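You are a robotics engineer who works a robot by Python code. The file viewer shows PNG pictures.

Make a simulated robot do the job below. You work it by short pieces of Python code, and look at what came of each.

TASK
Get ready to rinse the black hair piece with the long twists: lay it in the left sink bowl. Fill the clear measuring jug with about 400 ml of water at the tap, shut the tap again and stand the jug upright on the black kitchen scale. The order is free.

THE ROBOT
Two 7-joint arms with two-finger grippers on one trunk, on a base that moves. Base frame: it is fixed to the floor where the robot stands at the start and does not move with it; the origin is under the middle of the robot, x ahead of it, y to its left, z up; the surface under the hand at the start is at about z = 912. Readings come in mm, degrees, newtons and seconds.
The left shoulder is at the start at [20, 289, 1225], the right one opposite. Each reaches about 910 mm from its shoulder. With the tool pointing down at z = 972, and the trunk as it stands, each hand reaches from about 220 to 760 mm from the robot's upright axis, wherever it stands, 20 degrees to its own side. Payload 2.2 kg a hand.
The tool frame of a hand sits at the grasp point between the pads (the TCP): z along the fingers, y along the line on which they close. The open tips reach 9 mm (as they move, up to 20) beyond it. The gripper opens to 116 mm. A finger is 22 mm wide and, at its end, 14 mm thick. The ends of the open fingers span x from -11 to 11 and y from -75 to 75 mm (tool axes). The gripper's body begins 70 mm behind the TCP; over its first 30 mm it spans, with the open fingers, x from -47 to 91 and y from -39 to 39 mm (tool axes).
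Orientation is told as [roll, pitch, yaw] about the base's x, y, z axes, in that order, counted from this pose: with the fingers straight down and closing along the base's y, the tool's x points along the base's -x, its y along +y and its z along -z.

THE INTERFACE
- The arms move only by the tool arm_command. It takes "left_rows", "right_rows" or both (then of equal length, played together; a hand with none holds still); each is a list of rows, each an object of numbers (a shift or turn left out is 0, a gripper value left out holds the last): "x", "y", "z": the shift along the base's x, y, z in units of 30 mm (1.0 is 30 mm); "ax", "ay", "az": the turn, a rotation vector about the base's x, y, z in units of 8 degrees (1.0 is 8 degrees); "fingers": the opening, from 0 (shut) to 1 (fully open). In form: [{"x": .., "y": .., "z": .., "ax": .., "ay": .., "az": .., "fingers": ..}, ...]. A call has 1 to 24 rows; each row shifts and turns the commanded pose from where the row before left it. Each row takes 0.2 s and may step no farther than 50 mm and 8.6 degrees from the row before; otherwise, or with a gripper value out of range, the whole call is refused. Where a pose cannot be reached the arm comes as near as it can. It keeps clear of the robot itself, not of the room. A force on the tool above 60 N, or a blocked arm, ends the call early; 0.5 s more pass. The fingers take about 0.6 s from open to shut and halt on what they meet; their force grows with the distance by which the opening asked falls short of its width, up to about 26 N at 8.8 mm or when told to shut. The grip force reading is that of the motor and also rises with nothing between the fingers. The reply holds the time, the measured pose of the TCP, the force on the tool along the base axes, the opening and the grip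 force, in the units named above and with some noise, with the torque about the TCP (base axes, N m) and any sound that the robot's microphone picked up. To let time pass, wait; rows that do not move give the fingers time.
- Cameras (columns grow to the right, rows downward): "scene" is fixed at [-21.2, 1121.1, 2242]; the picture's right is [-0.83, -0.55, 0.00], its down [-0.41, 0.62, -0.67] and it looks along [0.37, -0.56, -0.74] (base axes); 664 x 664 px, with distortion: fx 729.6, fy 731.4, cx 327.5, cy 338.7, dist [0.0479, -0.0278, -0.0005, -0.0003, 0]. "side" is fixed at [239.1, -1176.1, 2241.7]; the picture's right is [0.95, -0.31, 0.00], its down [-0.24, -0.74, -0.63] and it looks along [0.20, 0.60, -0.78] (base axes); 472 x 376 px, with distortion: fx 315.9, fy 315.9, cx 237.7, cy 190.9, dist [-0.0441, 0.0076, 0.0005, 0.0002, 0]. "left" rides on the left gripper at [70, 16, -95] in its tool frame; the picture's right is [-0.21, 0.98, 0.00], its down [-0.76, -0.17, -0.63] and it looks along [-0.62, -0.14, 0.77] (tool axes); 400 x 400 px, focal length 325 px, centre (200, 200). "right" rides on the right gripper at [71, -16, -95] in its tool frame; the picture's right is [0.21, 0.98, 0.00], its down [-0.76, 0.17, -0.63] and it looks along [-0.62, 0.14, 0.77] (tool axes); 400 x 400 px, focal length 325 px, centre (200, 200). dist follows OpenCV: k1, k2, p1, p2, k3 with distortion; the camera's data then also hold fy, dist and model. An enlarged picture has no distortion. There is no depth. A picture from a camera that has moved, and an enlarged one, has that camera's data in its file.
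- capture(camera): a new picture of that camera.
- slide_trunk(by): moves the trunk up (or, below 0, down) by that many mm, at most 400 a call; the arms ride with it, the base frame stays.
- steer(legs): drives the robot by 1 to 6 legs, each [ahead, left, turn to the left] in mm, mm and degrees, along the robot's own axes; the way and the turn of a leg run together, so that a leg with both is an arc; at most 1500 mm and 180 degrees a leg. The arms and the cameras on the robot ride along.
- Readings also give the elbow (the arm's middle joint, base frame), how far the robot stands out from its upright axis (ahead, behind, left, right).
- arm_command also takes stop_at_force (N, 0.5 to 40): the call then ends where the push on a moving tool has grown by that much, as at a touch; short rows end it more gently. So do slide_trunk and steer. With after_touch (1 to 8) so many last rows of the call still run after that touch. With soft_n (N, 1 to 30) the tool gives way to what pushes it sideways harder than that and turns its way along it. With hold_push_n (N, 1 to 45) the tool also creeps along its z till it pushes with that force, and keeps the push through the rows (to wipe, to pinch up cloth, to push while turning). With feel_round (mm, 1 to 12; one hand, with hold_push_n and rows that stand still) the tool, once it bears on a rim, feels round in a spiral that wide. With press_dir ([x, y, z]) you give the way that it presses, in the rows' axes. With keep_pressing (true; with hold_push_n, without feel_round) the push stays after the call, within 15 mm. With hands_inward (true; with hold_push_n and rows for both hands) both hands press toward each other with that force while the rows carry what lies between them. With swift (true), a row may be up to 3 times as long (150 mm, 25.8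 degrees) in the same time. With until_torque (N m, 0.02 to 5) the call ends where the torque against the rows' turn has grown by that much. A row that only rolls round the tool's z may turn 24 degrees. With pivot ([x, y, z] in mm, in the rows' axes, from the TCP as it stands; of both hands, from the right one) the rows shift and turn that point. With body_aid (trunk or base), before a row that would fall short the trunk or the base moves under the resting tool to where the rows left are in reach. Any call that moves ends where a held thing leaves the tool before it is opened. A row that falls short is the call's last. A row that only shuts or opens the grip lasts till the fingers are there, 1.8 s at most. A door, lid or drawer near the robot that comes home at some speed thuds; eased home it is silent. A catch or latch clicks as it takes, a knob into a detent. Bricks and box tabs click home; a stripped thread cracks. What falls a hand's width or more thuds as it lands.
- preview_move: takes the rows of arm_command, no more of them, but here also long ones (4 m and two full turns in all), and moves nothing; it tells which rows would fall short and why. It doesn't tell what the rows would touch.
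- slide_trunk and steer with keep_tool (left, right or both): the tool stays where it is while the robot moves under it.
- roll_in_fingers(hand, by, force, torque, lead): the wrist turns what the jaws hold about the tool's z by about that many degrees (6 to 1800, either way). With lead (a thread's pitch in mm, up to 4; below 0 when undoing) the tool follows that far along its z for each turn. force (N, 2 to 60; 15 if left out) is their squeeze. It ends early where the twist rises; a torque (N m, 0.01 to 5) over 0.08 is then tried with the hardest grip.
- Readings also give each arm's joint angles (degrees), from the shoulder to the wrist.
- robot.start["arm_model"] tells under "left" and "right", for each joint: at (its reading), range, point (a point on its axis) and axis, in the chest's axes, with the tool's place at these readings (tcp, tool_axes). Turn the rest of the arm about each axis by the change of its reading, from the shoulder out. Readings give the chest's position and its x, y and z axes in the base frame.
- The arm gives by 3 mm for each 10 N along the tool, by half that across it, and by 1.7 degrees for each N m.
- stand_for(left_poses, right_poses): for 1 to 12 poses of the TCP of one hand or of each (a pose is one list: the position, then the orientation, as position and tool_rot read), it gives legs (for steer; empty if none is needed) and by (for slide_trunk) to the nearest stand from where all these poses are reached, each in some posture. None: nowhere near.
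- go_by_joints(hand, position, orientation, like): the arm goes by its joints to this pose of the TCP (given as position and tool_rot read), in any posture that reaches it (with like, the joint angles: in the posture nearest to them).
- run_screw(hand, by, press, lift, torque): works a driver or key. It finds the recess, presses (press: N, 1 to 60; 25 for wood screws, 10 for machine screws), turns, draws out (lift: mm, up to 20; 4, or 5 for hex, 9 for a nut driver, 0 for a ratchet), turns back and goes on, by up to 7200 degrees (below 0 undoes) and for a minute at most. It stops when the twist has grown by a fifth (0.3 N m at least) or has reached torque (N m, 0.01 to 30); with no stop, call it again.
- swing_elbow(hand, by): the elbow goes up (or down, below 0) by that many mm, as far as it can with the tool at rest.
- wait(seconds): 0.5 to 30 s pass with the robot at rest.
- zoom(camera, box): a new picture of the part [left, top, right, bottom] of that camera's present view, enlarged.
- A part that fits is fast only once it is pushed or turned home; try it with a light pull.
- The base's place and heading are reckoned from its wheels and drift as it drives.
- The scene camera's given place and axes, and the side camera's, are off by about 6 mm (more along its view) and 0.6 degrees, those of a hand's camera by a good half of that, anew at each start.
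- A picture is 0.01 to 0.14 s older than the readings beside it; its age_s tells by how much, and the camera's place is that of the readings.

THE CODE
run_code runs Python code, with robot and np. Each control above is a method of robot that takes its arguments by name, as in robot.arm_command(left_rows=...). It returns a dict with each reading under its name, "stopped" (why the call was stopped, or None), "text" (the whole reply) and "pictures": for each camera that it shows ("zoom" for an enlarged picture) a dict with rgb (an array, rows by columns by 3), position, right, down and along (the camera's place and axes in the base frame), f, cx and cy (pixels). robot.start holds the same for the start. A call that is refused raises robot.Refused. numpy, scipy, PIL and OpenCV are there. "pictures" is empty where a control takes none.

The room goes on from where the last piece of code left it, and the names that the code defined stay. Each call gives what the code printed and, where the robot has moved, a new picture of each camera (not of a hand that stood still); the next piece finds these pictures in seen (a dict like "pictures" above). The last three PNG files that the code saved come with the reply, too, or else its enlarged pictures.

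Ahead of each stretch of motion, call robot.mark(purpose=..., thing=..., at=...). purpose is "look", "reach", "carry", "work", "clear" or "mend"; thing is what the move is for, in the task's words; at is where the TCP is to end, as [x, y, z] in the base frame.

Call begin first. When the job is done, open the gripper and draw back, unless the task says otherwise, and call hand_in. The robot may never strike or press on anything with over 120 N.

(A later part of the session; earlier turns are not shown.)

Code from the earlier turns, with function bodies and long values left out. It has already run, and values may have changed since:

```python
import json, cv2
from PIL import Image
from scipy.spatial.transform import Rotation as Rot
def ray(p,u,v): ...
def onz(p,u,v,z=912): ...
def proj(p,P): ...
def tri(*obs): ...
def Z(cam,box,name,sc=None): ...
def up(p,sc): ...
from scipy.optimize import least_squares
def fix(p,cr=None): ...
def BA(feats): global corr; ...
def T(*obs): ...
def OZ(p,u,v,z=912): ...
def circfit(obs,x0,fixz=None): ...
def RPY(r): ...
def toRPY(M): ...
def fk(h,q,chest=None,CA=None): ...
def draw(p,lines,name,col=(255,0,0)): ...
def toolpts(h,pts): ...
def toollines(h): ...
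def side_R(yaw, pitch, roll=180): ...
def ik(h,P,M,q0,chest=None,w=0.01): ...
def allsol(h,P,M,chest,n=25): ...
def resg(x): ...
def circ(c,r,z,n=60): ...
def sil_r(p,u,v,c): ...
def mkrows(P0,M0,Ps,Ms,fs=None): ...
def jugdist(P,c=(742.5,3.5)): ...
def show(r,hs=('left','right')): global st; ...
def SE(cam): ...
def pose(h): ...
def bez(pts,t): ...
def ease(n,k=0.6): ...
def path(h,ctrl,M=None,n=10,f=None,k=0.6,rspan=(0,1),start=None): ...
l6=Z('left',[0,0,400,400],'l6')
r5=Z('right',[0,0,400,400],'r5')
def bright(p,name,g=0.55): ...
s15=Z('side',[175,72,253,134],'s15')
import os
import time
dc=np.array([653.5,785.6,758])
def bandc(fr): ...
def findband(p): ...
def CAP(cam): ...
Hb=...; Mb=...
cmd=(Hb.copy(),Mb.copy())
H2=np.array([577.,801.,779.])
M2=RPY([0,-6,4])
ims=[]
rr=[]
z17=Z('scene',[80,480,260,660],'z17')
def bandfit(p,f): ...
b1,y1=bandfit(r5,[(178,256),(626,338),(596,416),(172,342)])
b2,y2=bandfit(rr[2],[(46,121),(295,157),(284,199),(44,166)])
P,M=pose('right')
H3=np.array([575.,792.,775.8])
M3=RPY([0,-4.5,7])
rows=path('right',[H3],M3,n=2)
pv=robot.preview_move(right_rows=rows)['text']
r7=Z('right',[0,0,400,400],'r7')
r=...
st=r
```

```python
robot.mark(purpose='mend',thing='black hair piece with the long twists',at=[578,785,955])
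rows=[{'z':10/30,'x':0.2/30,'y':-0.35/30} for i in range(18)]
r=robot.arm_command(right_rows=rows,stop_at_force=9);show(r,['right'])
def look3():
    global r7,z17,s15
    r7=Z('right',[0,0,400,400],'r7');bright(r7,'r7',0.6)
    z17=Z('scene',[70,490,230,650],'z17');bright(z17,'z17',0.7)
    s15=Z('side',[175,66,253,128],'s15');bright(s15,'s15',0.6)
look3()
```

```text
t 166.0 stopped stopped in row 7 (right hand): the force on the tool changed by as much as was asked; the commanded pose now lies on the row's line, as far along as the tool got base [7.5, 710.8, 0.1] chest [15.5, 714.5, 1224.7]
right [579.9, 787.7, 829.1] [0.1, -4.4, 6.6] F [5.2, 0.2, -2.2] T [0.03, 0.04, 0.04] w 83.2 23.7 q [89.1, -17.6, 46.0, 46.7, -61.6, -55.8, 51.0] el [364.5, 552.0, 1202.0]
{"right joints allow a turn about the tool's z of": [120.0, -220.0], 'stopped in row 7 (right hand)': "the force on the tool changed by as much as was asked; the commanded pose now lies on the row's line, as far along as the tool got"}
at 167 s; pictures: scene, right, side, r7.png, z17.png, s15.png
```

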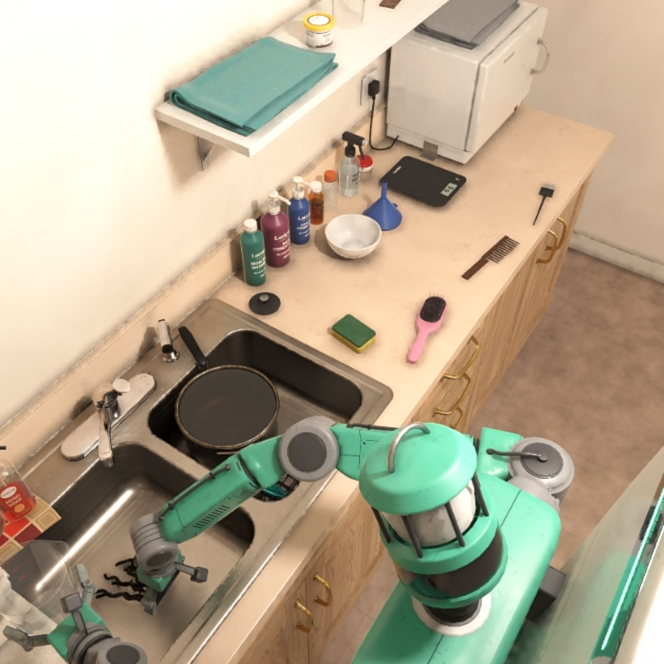

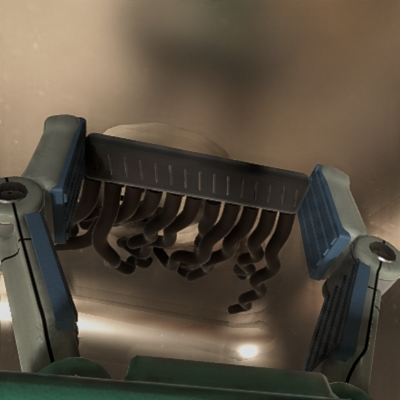

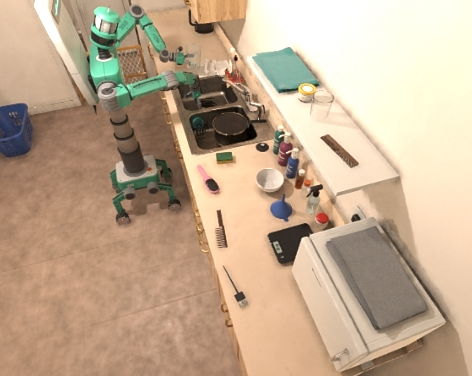

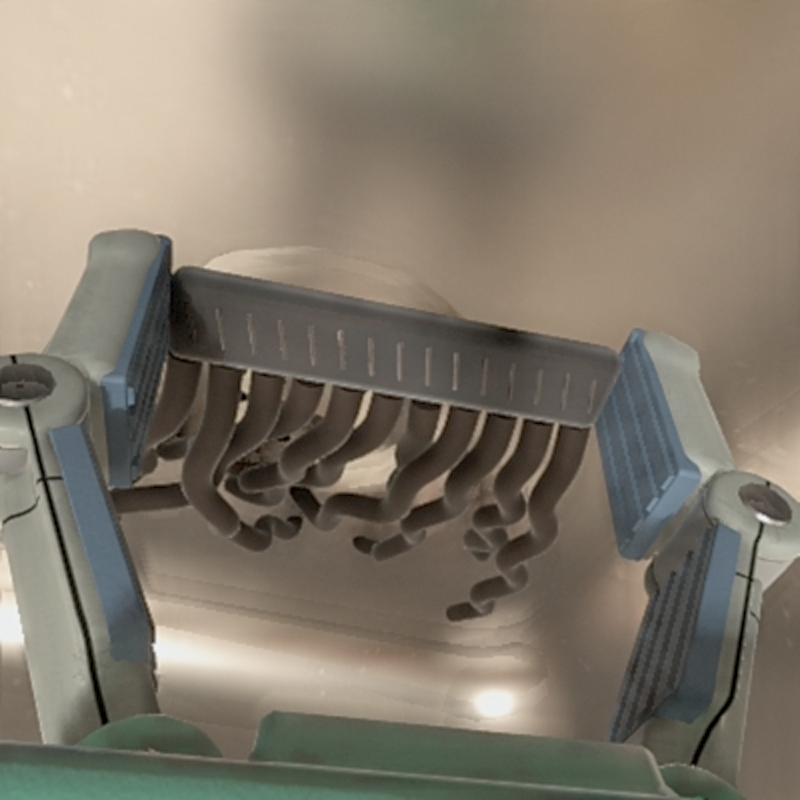

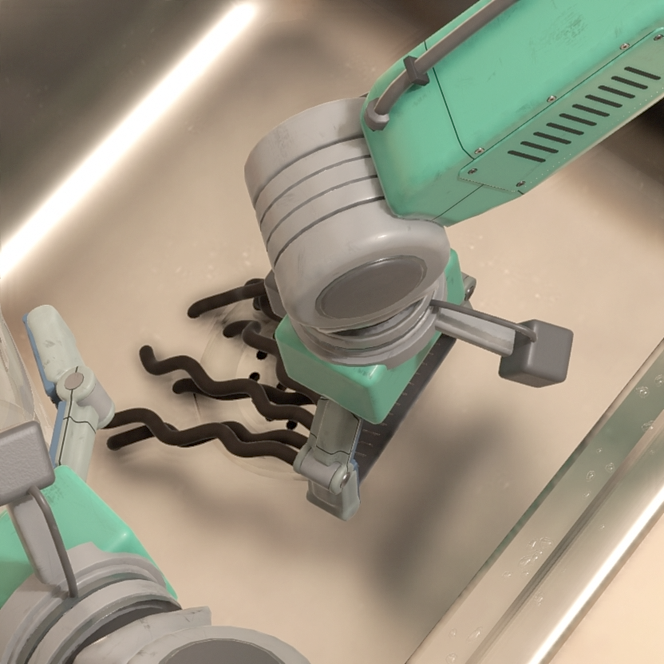

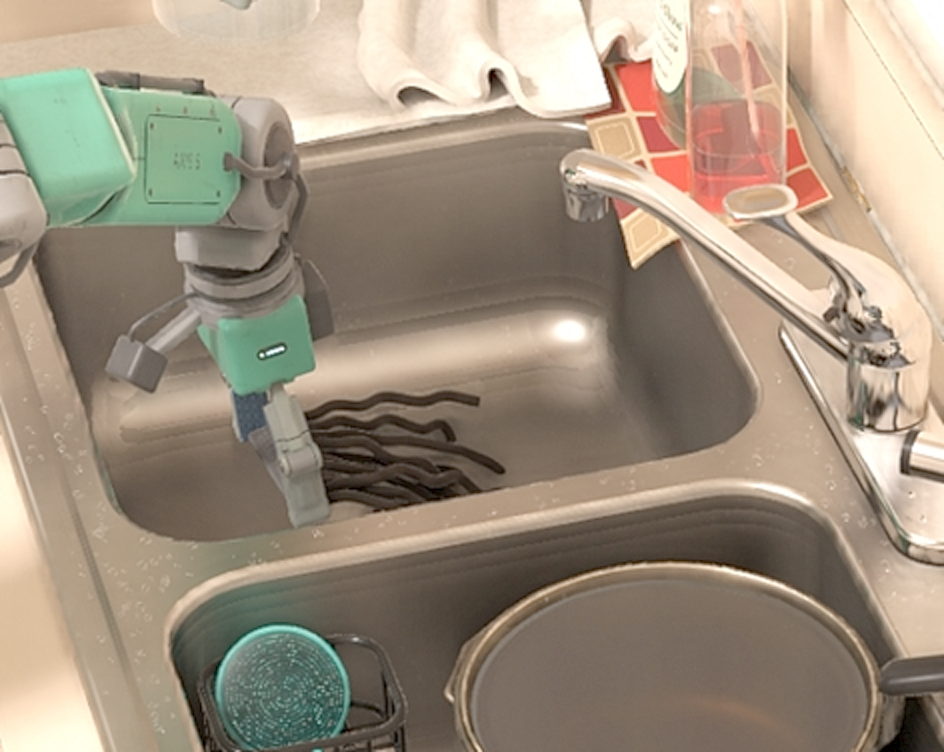

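```python
def fw(n=2,s=0.5):
    global st
    for i in range(n):
        r=robot.wait(seconds=s);print(r['clock'],r['right_position'],r['right_ft_force'],r['right_ft_torque'],r['right_mean force'],r['right_grip_width'])
    st=r
fw(2)
rows=[{'z':5/30} for i in range(12)]
r=robot.arm_command(right_rows=rows,stop_at_force=10);show(r,['right'])
look3();fw(3)
```

```text
171.8 [579.4, 787.2, 828.6] [6.1, 0.6, -3.4] [-0.05, -0.02, -0.04] [6.06, 0.1, -3.31] 83.2
172.4 [579.5, 787.3, 828.5] [5.7, -1.1, -3.7] [-0.03, 0.11, 0.01] [6.08, 0.77, -3.05] 83.2
t 173.8 stopped stopped in row 4 (right hand): the force on the tool changed by as much as was asked; the commanded pose now lies on the row's line, as far along as the tool got base [7.4, 710.8, 0.1] chest [15.1, 715.8, 1225.5]
right [583.4, 786.0, 837.2] [-0.1, -4.8, 6.4] F [8.0, 0.2, -4.8] T [-0.04, 0.03, -0.02] w 83.2 24.1 q [90.3, -17.4, 45.8, 47.3, -61.0, -55.9, 51.2] el [370.0, 552.3, 1205.8]
{"right joints allow a turn about the tool's z of": [120.0, -220.0], 'stopped in row 4 (right hand)': "the force on the tool changed by as much as was asked; the commanded pose now lies on the row's line, as far along as the tool got"}
176.5 [583.2, 786.0, 837.3] [7.9, 0.8, -5.0] [-0.05, 0.01, -0.06] [7.69, 0.85, -4.63] 83.2
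177.1 [583.3, 786.0, 837.3] [7.1, 0.7, -4.2] [-0.02, 0.08, -0.04] [7.75, 1.24, -4.72] 83.2
177.7 [583.1, 786.0, 837.2] [8.3, 0.2, -4.5] [-0.05, 0.01, -0.03] [7.9, 1.23, -5.12] 83.2
at 178 s; pictures: scene, right, side, r7.png, z17.png, s15.png
```

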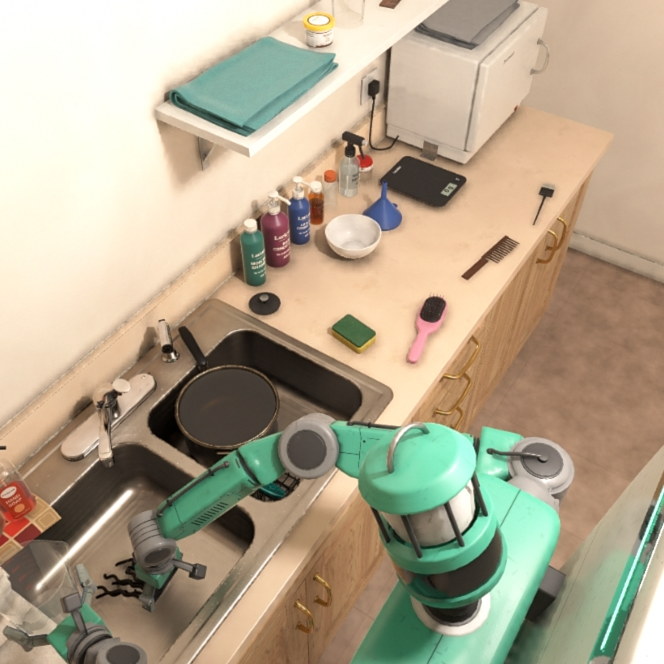

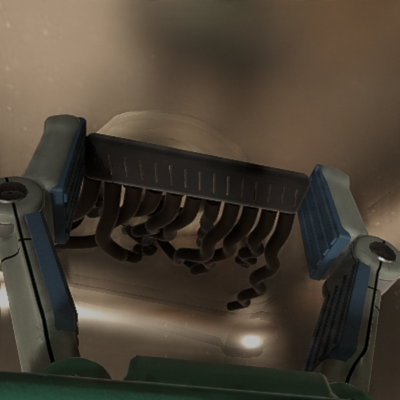

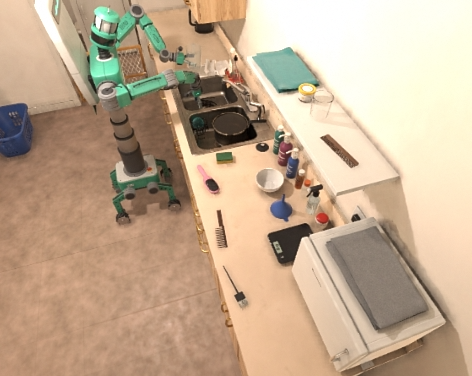

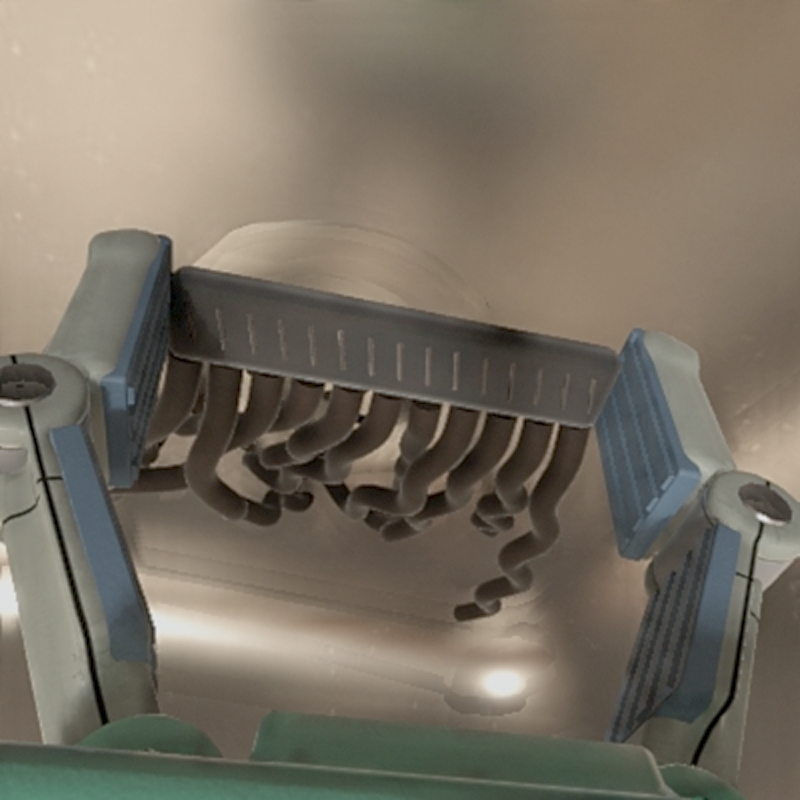

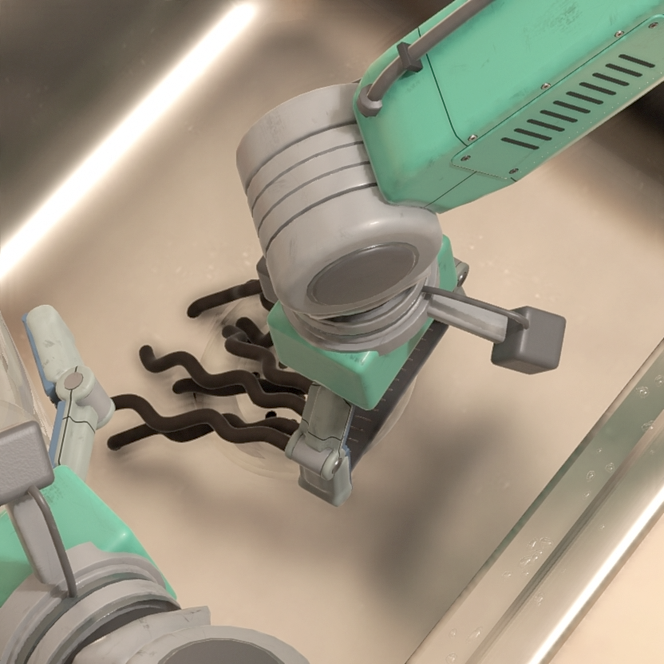

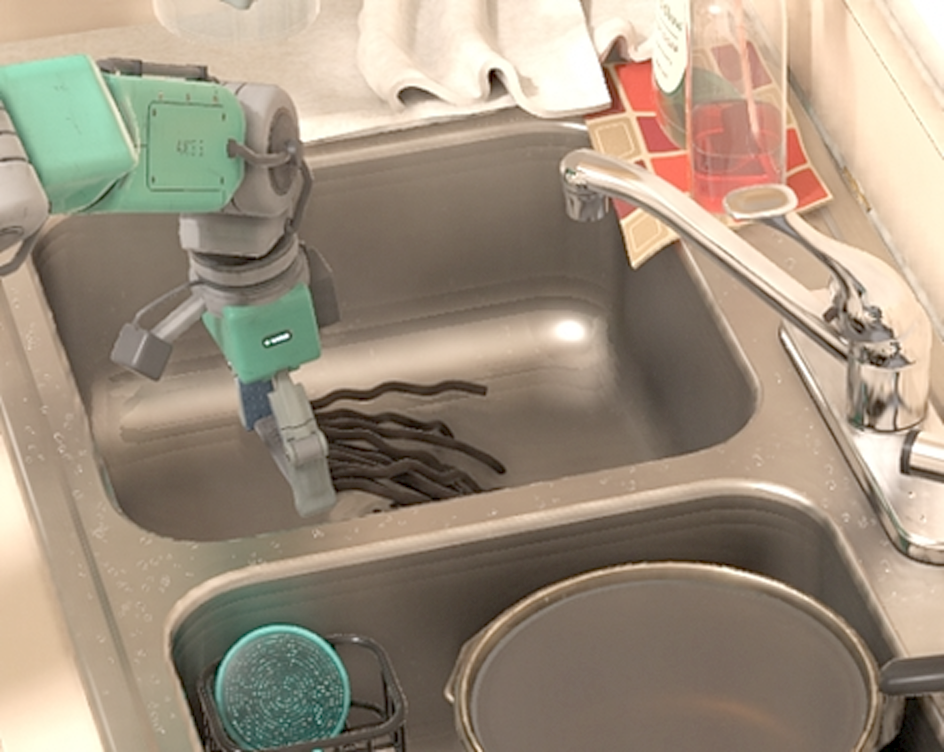

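```python
U=np.array([668,772,872.])
rows=path('right',[[620,780,860],U],RPY([0,-30,8]),n=10,k=0.5)
up_rows=[{'z':5/30} for i in range(22)]
pv=robot.preview_move(right_rows=rows+[{'z':4}])['text'];print(pv)
if pv.startswith('every'):
    robot.mark(purpose='mend',thing='black hair piece with the long twists',at=[668,772,982])
    r=robot.arm_command(right_rows=rows);show(r,['right'])
    r=robot.arm_command(right_rows=up_rows,stop_at_force=18);show(r,['right'])
    look3();fw(2)
```

```text
every row is in reach
t 184.4 stopped None base [7.4, 710.8, 0.1] chest [13.4, 714.8, 1224.1]
right [666.0, 773.2, 872.2] [0.1, -30.1, 8.1] F [0.1, 0.3, -2.5] T [-0.04, 0.18, 0.01] w 83.2 24.3 q [97.5, -17.6, 34.9, 55.5, -80.7, -34.8, 72.2] el [367.9, 546.9, 1245.8]
{"right joints allow a turn about the tool's z of": [100.0, -240.0]}
t 186.1 stopped stopped in row 6 (right hand): the force on the tool changed by as much as was asked; the commanded pose now lies on the row's line, as far along as the tool got base [7.5, 710.7, 0.1] chest [16.0, 714.4, 1224.1]
right [665.1, 775.1, 879.5] [-0.1, -29.1, 8.5] F [0.6, 3.5, -11.6] T [0.02, 0.26, 0.07] w 83.2 24.3 q [98.8, -17.4, 35.4, 56.5, -78.8, -35.3, 70.7] el [370.5, 547.8, 1252.5]
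{"right joints allow a turn about the tool's z of": [100.0, -240.0], 'stopped in row 6 (right hand)': "the force on the tool changed by as much as was asked; the commanded pose now lies on the row's line, as far along as the tool got"}
188.8 [665.4, 775.1, 879.6] [-0.4, 3.2, -11.8] [-0.1, 0.21, 0.02] [1.09, 3.33, -12.74] 83.2
189.4 [665.4, 775.3, 879.5] [0.8, 2.7, -13.5] [-0.12, 0.24, 0.04] [0.64, 3.05, -12.79] 83.2
at 189 s; pictures: scene, right, side, r7.png, z17.png, s15.png
```

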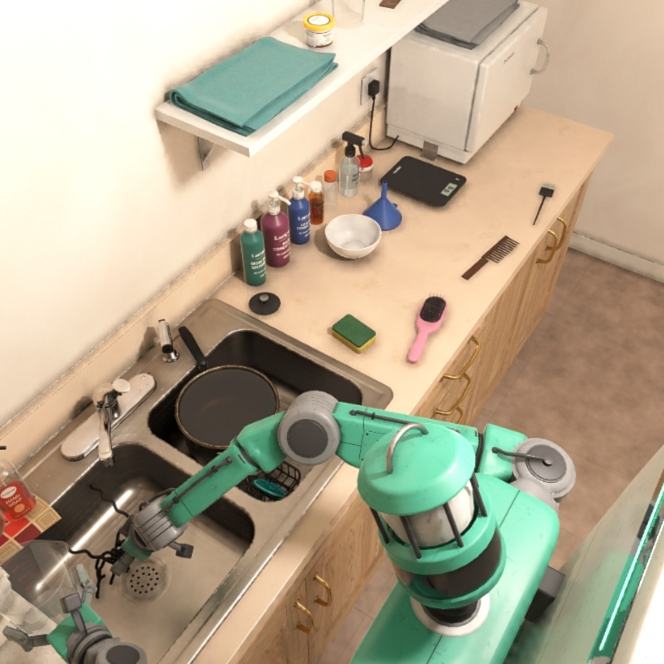

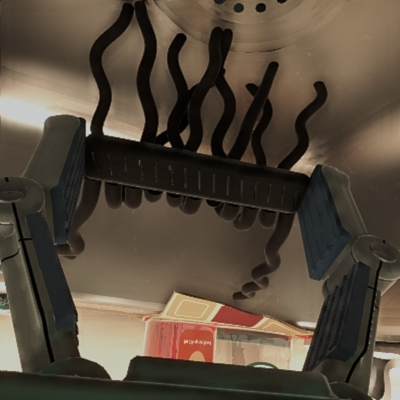

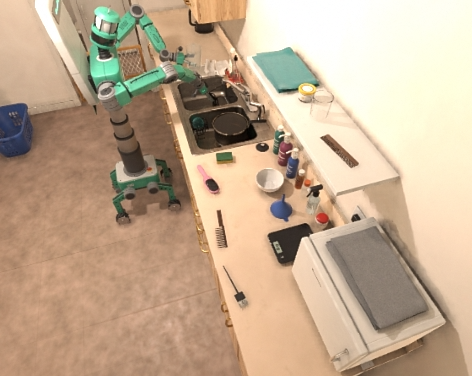

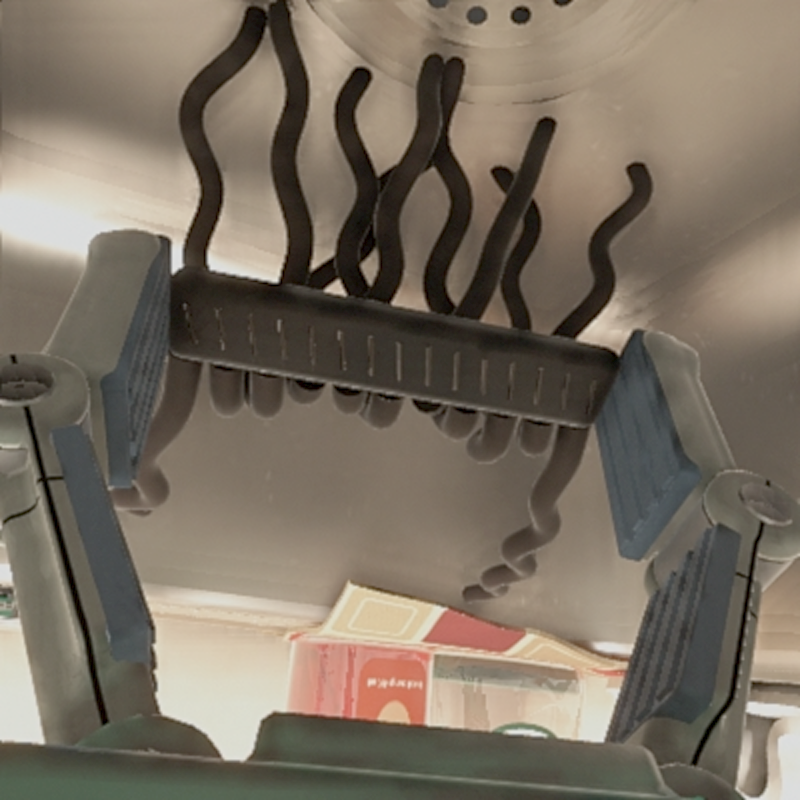

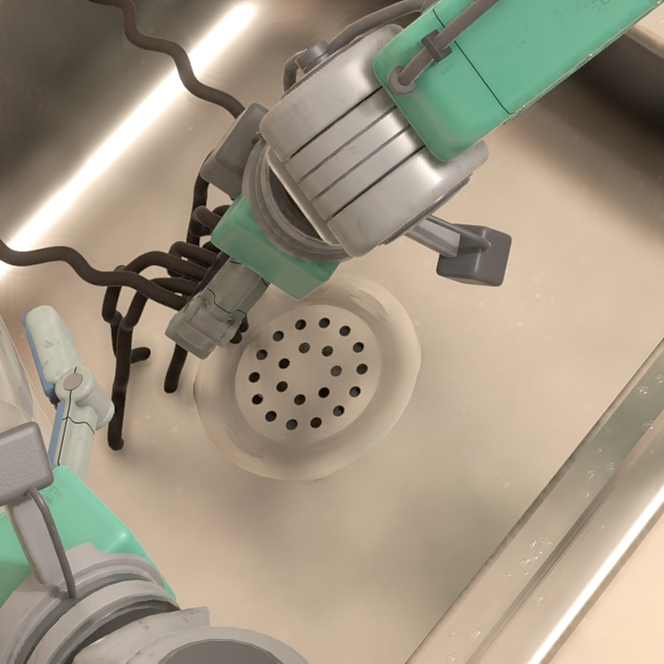

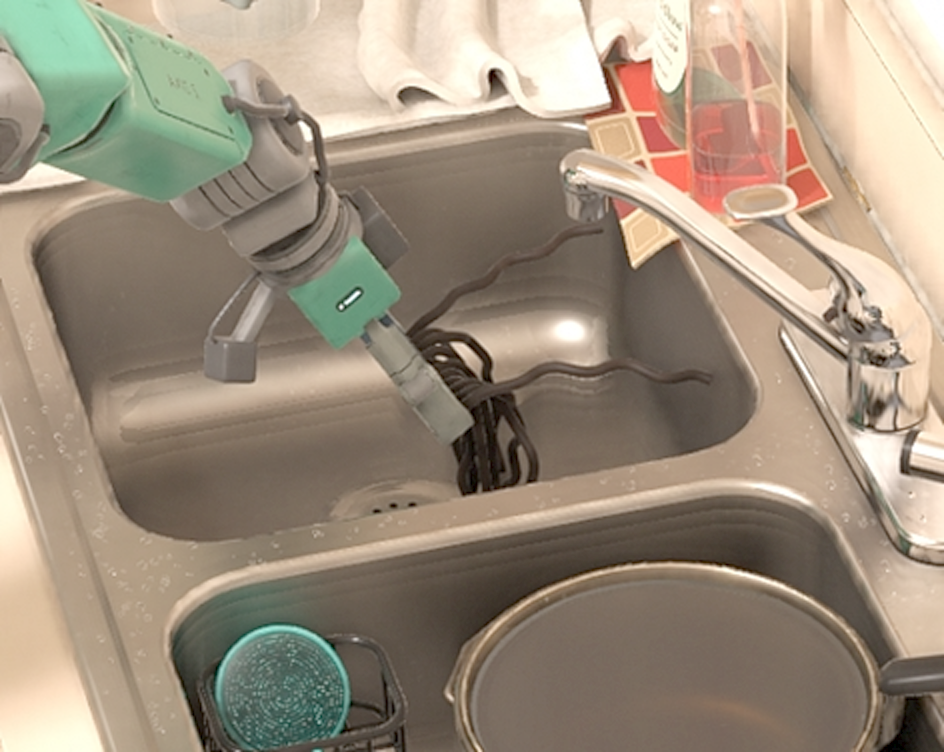

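```python
print([OZ(r7,*q,760)[:2]-dc[:2] for q in [(257,12),(280,2),(360,73),(433,60),(455,62),(502,173),(547,124),(638,168)]])
ref=CAP('right')
def slip(p):
    a=cv2.cvtColor(ref['rgb'],cv2.COLOR_RGB2GRAY).astype(np.float32);b=cv2.cvtColor(p['rgb'],cv2.COLOR_RGB2GRAY).astype(np.float32)
    t=a[164:188,160:235];m=cv2.matchTemplate(b[140:212,155:240],t,cv2.TM_CCOEFF_NORMED);_,v,_,l=cv2.minMaxLoc(m);return (l[0]-5,l[1]-24,round(v,2))
ims=[]
for i in range(8):
    r=robot.arm_command(right_rows=[{'z':3/30},{},{}]);st=r
    p=CAP('right');s_=slip(p);ims.append((255*(p['rgb']/255.)**.6).astype(np.uint8))
    F=np.array(r.get('right_mean force',r['right_ft_force']))
    print(r['right_position'],r['right_ft_force'],F,r['right_grip_width'],s_,r['stopped'])
    if np.linalg.norm(r['right_ft_force'])>31 or abs(s_[1])>3 or s_[2]<0.5 or r['stopped']: break
while len(ims)%4: ims.append(ims[-1]*0)
Image.fromarray(np.vstack([np.hstack(ims[i:i+4]) for i in range(0,len(ims),4)])).save('seq.png')
if np.linalg.norm(r['right_ft_force'])>20 and (abs(s_[1])>3 or s_[2]<0.5):
    r=robot.arm_command(right_rows=[{'z':-6/30}]);show(r,['right'])
```

```text
[array([ 48.5, -52.1]), array([ 42.8, -46.4]), array([ 55.9, -19.3]), array([42.3, -0.5]), array([40.2,  5.7]), array([75.4, 39.9]), array([49.1, 42.3]), array([52.7, 80.4])]
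[663.8, 775.4, 880.4] [1.8, 3.1, -15.6] [  1.2   4.6 -16.3] 83.2 (0, 0, 0.98) None
[663.5, 776.1, 881.4] [1.6, 4.7, -18.6] [  1.8   5.5 -19.3] 83.2 (0, 0, 0.97) None
[663.0, 777.5, 882.3] [1.8, 6.1, -20.0] [  2.8   6.  -23.2] 83.2 (0, 0, 0.95) None
[664.4, 776.7, 884.2] [2.5, 7.5, -23.5] [  3.5   6.5 -25.1] 83.2 (0, 0, 0.94) None
[663.1, 773.9, 898.0] [-0.7, -0.3, -0.2] [ 0.2  0.6 -0.7] 28.5 (0, 24, 0.3) stopped in row 3 (right hand): the held thing left the tool; the commanded pose is now the measured one
at 199 s; pictures: scene, right, side, seq.png
```

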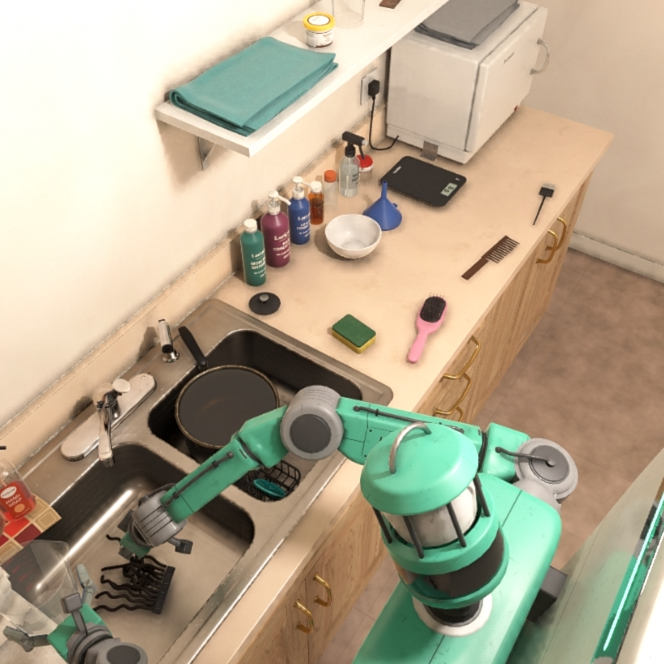

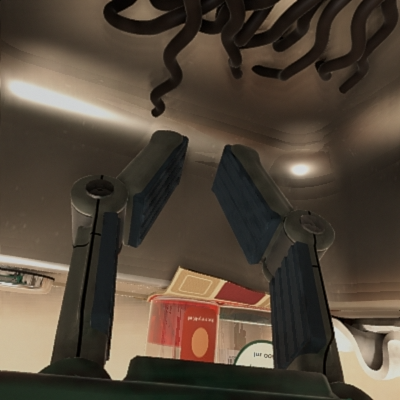

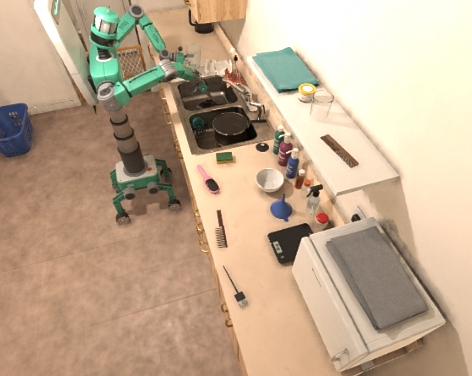

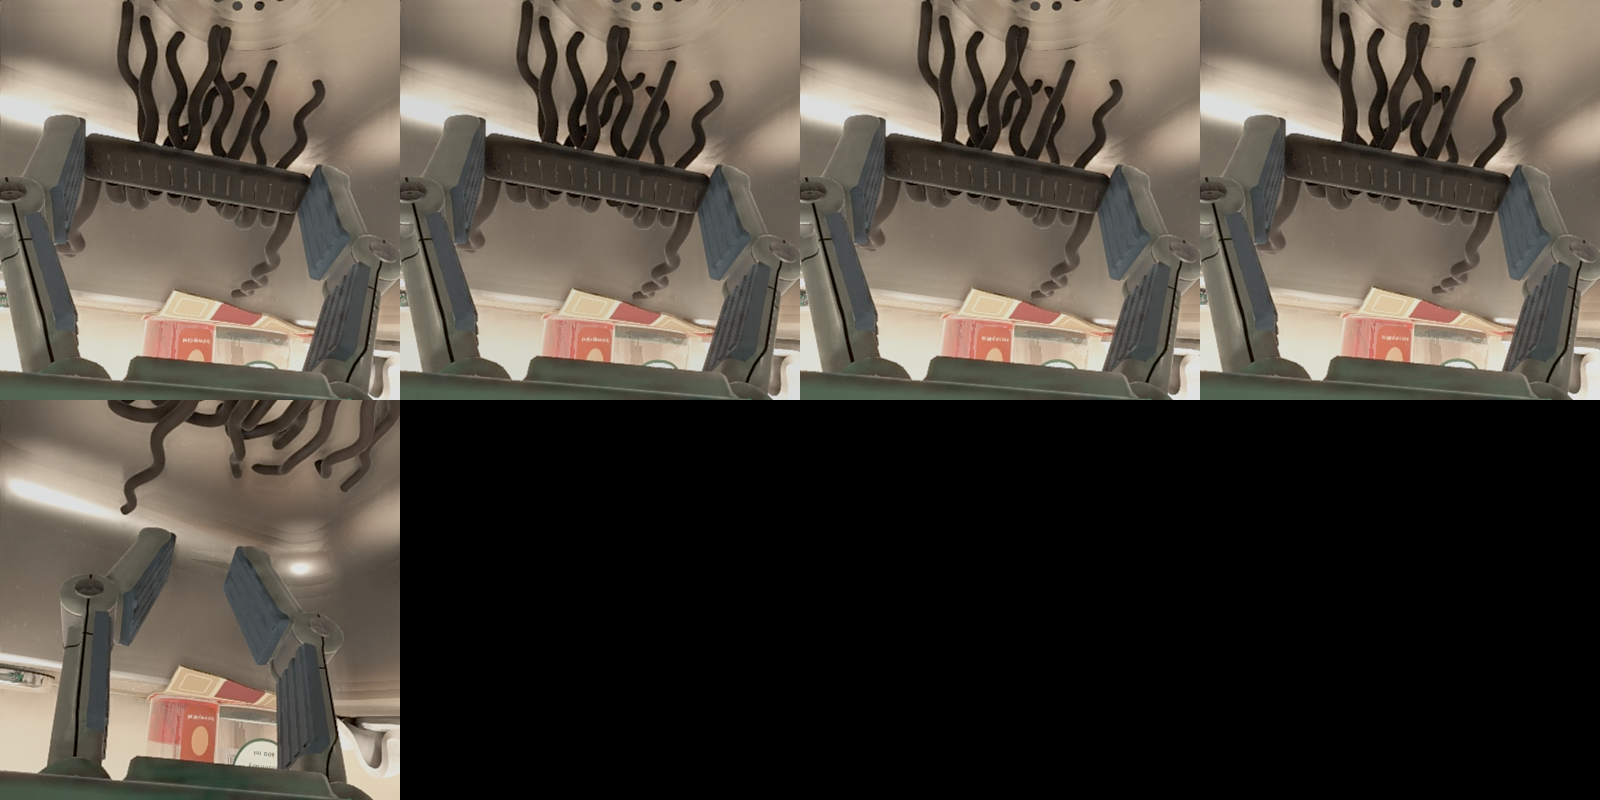

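```python
ims=[];fr=[]
for i in range(6):
    p=Z('scene',[70,510,210,650],'tmp');fr.append(p);ims.append(cv2.resize(p['rgb'],(440,440),interpolation=cv2.INTER_AREA))
    if i<5: r=robot.wait(seconds=0.5)
os.remove('tmp.png')
Image.fromarray(np.vstack([np.hstack(ims[:3]),np.hstack(ims[3:])])).save('seq.png');show(r)
z18=Z('scene',[85,525,195,635],'z18');bright(z18,'z18')
l7=Z('left',[0,0,400,400],'l7')
```

```text
t 206.9 stopped None base [7.4, 710.8, 0.1] chest [13.5, 714.0, 1224.9]
left [615.7, 968.2, 1074.2] [0.9, 75.3, 172.5] F [-0.6, 0.5, -1.4] T [0.0, 0.02, -0.01] w 112.2 24.6 q [118.0, 42.5, 37.5, 121.8, -4.2, 58.2, 125.8] el [288.7, 1233.0, 1337.2]
right [663.9, 774.8, 897.3] [-0.2, -29.8, 8.4] F [0.8, -0.7, -0.6] T [0.01, -0.01, 0.0] w 0.1 21.5 q [101.0, -17.2, 35.8, 57.8, -77.9, -35.9, 70.6] el [366.5, 549.9, 1266.8]
{'left_mean force': [-0.09, -0.21, -1.65], 'right_mean force': [0.52, -0.05, 0.06]}
at 209 s; pictures: scene, right, side, seq.png, z18.png, l7.png
```

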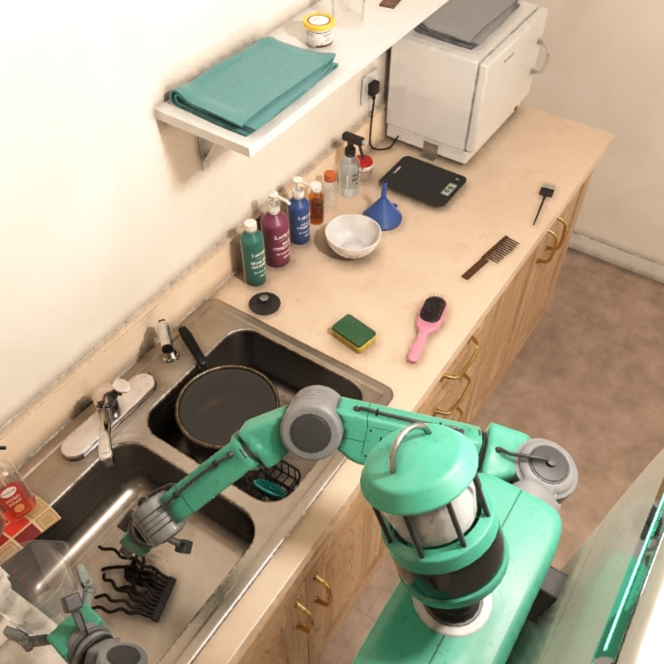

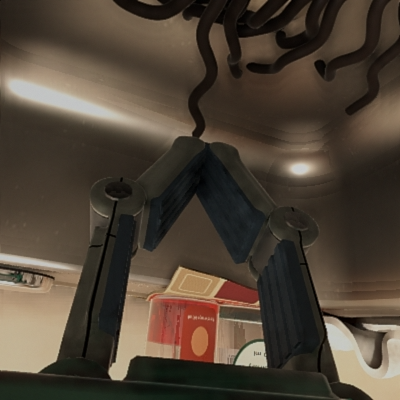

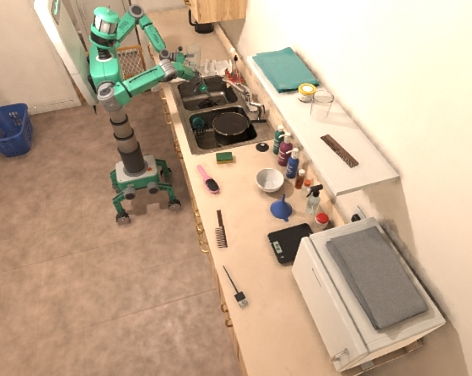

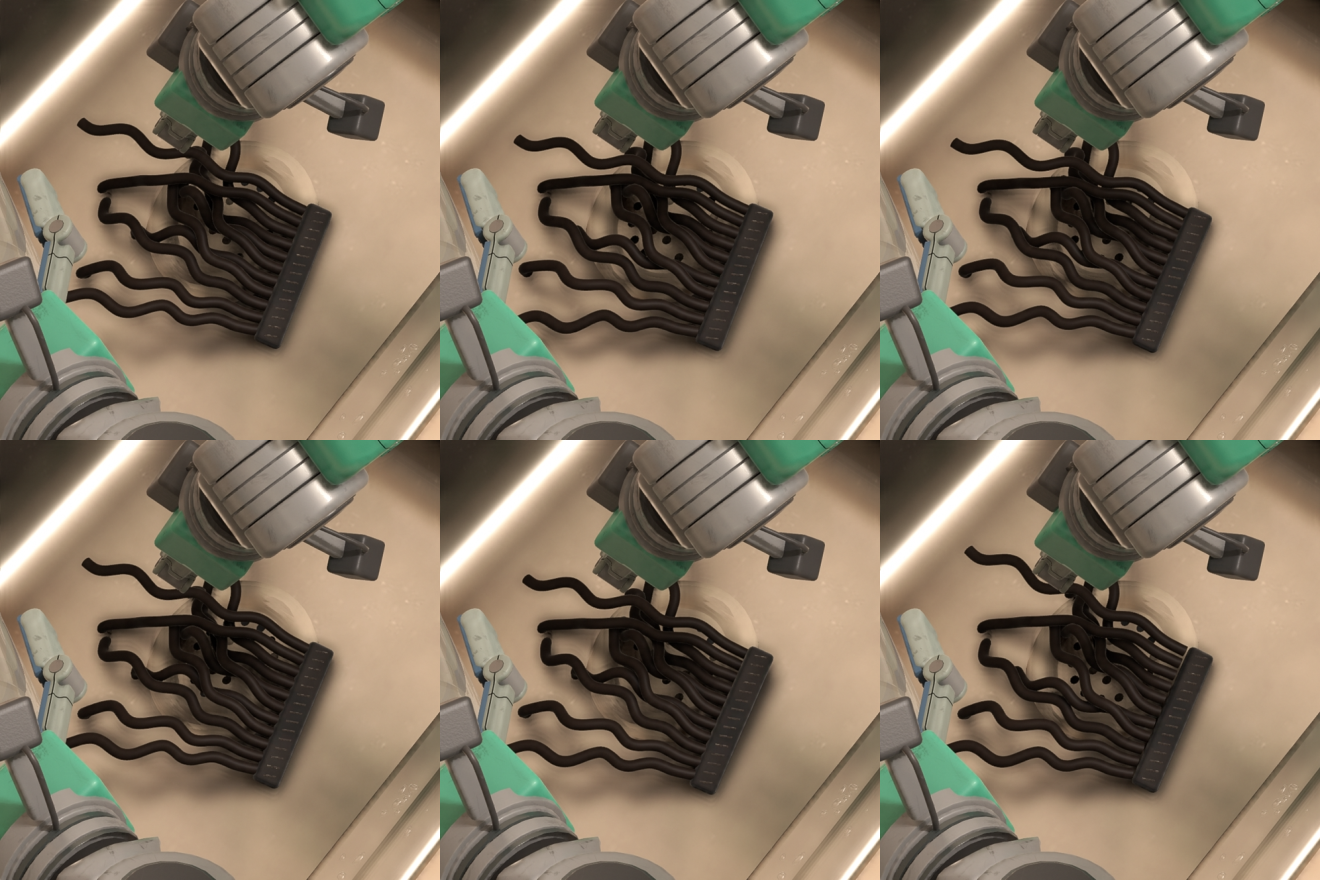

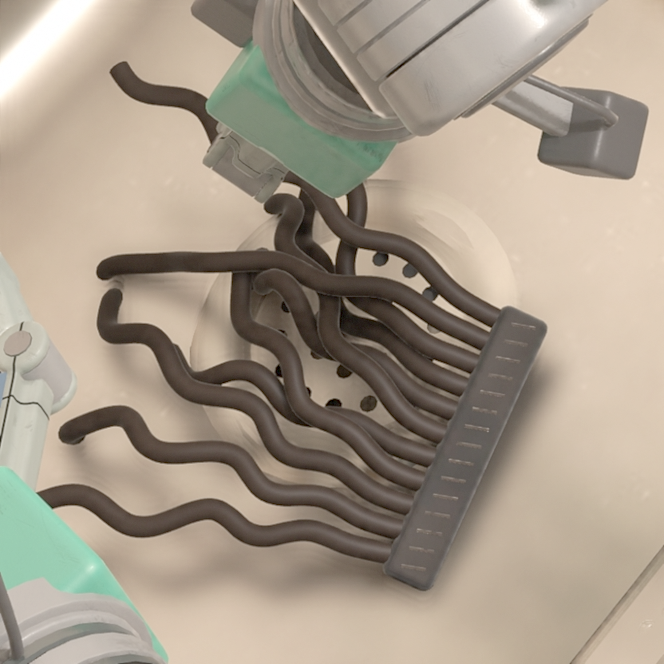

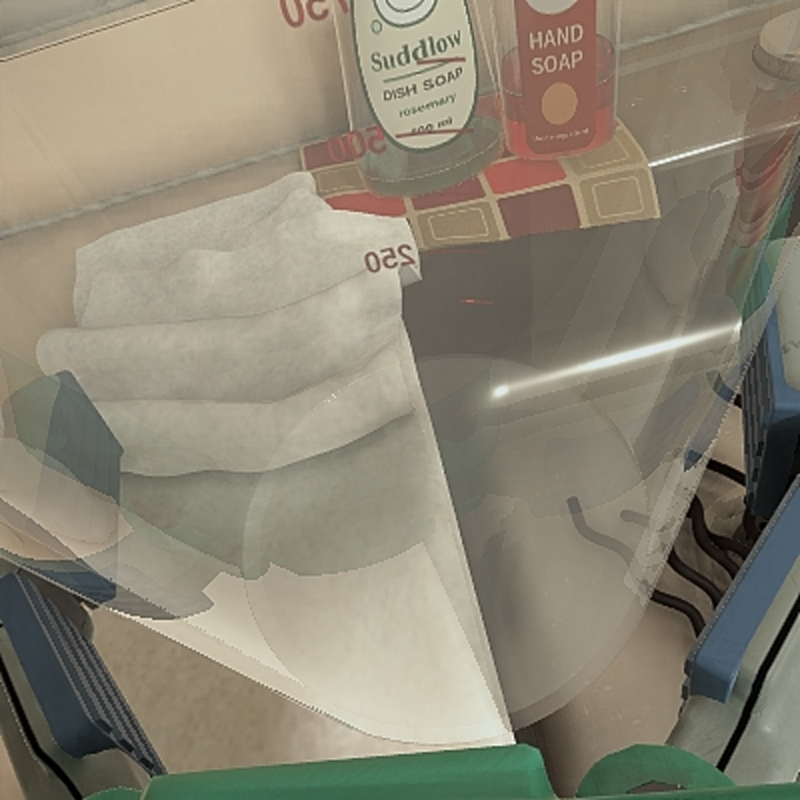

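```python
Bc=np.array([OZ(z18,*q,770) for q in [(503,306),(548,318),(430,586),(385,568)]]);d=Bc[2]+Bc[3]-Bc[0]-Bc[1]
yb=np.degrees(np.arctan2(-d[0],d[1]));print(Bc.mean(0),yb,np.linalg.norm(d)/2)
# jug pose in the left tool frame from its marks and bottom circle
def jugfit(p,P,M,marks,bot):
    def res(x):
        Rj=Rot.from_rotvec(np.radians([x[3],x[4],0])).as_matrix();o=P+x[:3];r=[]
        for (h,rad),uv in zip([(21,51.4),(37,52.5),(52.5,53.6),(67.3,54.7)],marks):
            a=np.radians(x[5]);r+=list(proj(fix(p),o+Rj@[rad*np.cos(a),rad*np.sin(a),h])[0]-uv)
        for uv in bot:
            oo,d=ray(fix(p),*uv);oo=Rj.T@(oo-o);d=Rj.T@d;X=oo+d*(3-oo[2])/d[2];r.append((np.hypot(*X[:2])-48.6)*4)
        return r
    s=least_squares(res,[0,0,-50,0,0,-35]);return s.x,np.abs(s.fun).max()
print(jugfit(l6,np.array([607.7,256.6,1074.9]),None,[(491,289),(486,239),(479,181),(472,117)],[(450,339),(243,540),(646,520),(300,398),(580,380)]))
print(jugfit(l7,np.array([615.7,968.2,1074.2]),None,[(493,303),(488,252),(481,195),(474,131)],[(450,354),(245,555),(648,535),(300,415),(580,394)]))
Hb=np.array([Bc.mean(0)[0],Bc.mean(0)[1],776.])
def lean(yaw,l,dirn=20): 
    a=np.radians(dirn);return Rot.from_rotvec(np.radians(-l)*np.array([-np.sin(a),np.cos(a),0])).as_matrix()@RPY([0,0,yaw])
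P,M=pose('right');n=24;ts=np.arange(1,n+1)/n;te=ease(n)
Ps=[bez([P,[630,790,900],Hb+[0,0,100],Hb+[0,0,50]],t) for t in te];Ms=[lean(8.4+(180+yb-8.4)*t,29.8+(8-29.8)*t,8.4+12*t) for t in ts]
rows=mkrows(P,M,Ps,Ms,[1]*n);print(max(8*np.linalg.norm([a['ax'],a['ay'],a['az']]) for a in rows))
test=mkrows(P,M,Ps[3::4]+[Hb,[525,790,778]],Ms[3::4]+[Ms[-1],lean(185,0)])
print(robot.preview_move(right_rows=test)['text'])
```

```text
[592.1 799.1 770. ] 17.278161332431733 95.41265205876508
(array([  4.1,   3.6, -51.9,  -0.4,  -1.5, -33.8]), np.float64(3.489097440651591))
(array([  0.4,   4. , -53.3,   0.7,   2.5, -33.5]), np.float64(3.033558480791754))
7.917045287593128
every row is in reach
at 213 s; pictures: scene, side
```

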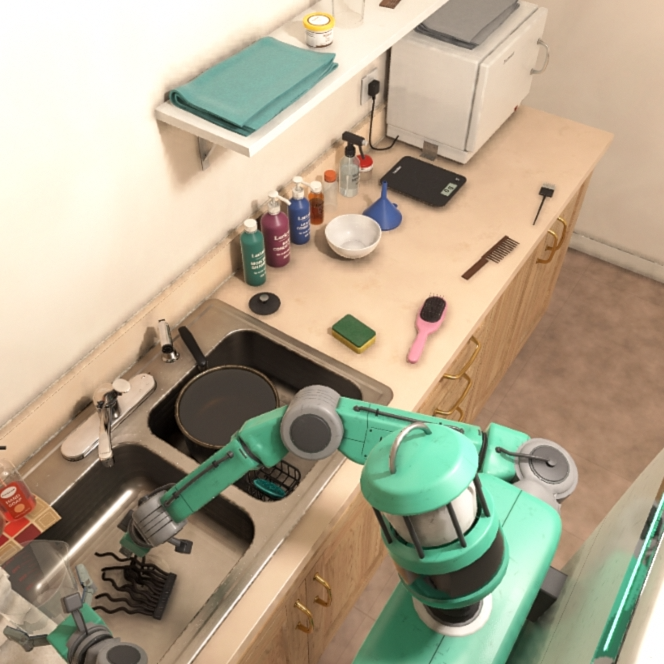

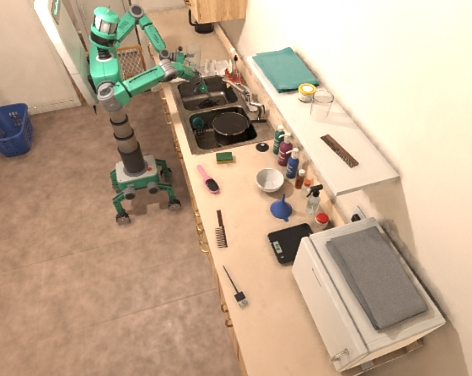

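```python
robot.mark(purpose='mend',thing='black hair piece with the long twists',at=Hb.tolist())
r=robot.arm_command(right_rows=rows);show(r,['right'])
ims=[];rr=[]
for i in range(4):
    p=CAP('right');rr.append(p);ims.append((255*(p['rgb']/255.)**.6).astype(np.uint8))
Image.fromarray(np.vstack([np.hstack(ims[:2]),np.hstack(ims[2:])])).save('seq.png')
z17=Z('scene',[60,480,240,660],'z17')
```

```text
t 217.8 stopped None base [7.4, 710.8, 0.1] chest [13.4, 714.5, 1226.7]
right [592.3, 798.2, 826.5] [-0.4, 7.7, -162.9] F [0.1, -0.7, 0.7] T [0.02, 0.01, 0.0] w 113.9 0.0 q [83.7, -15.8, 57.0, 43.5, -76.0, -58.0, -138.0] el [366.4, 546.0, 1171.5]
{"right joints allow a turn about the tool's z of": [310.0, -30.0]}
at 219 s; pictures: scene, right, side, seq.png, z17.png
```

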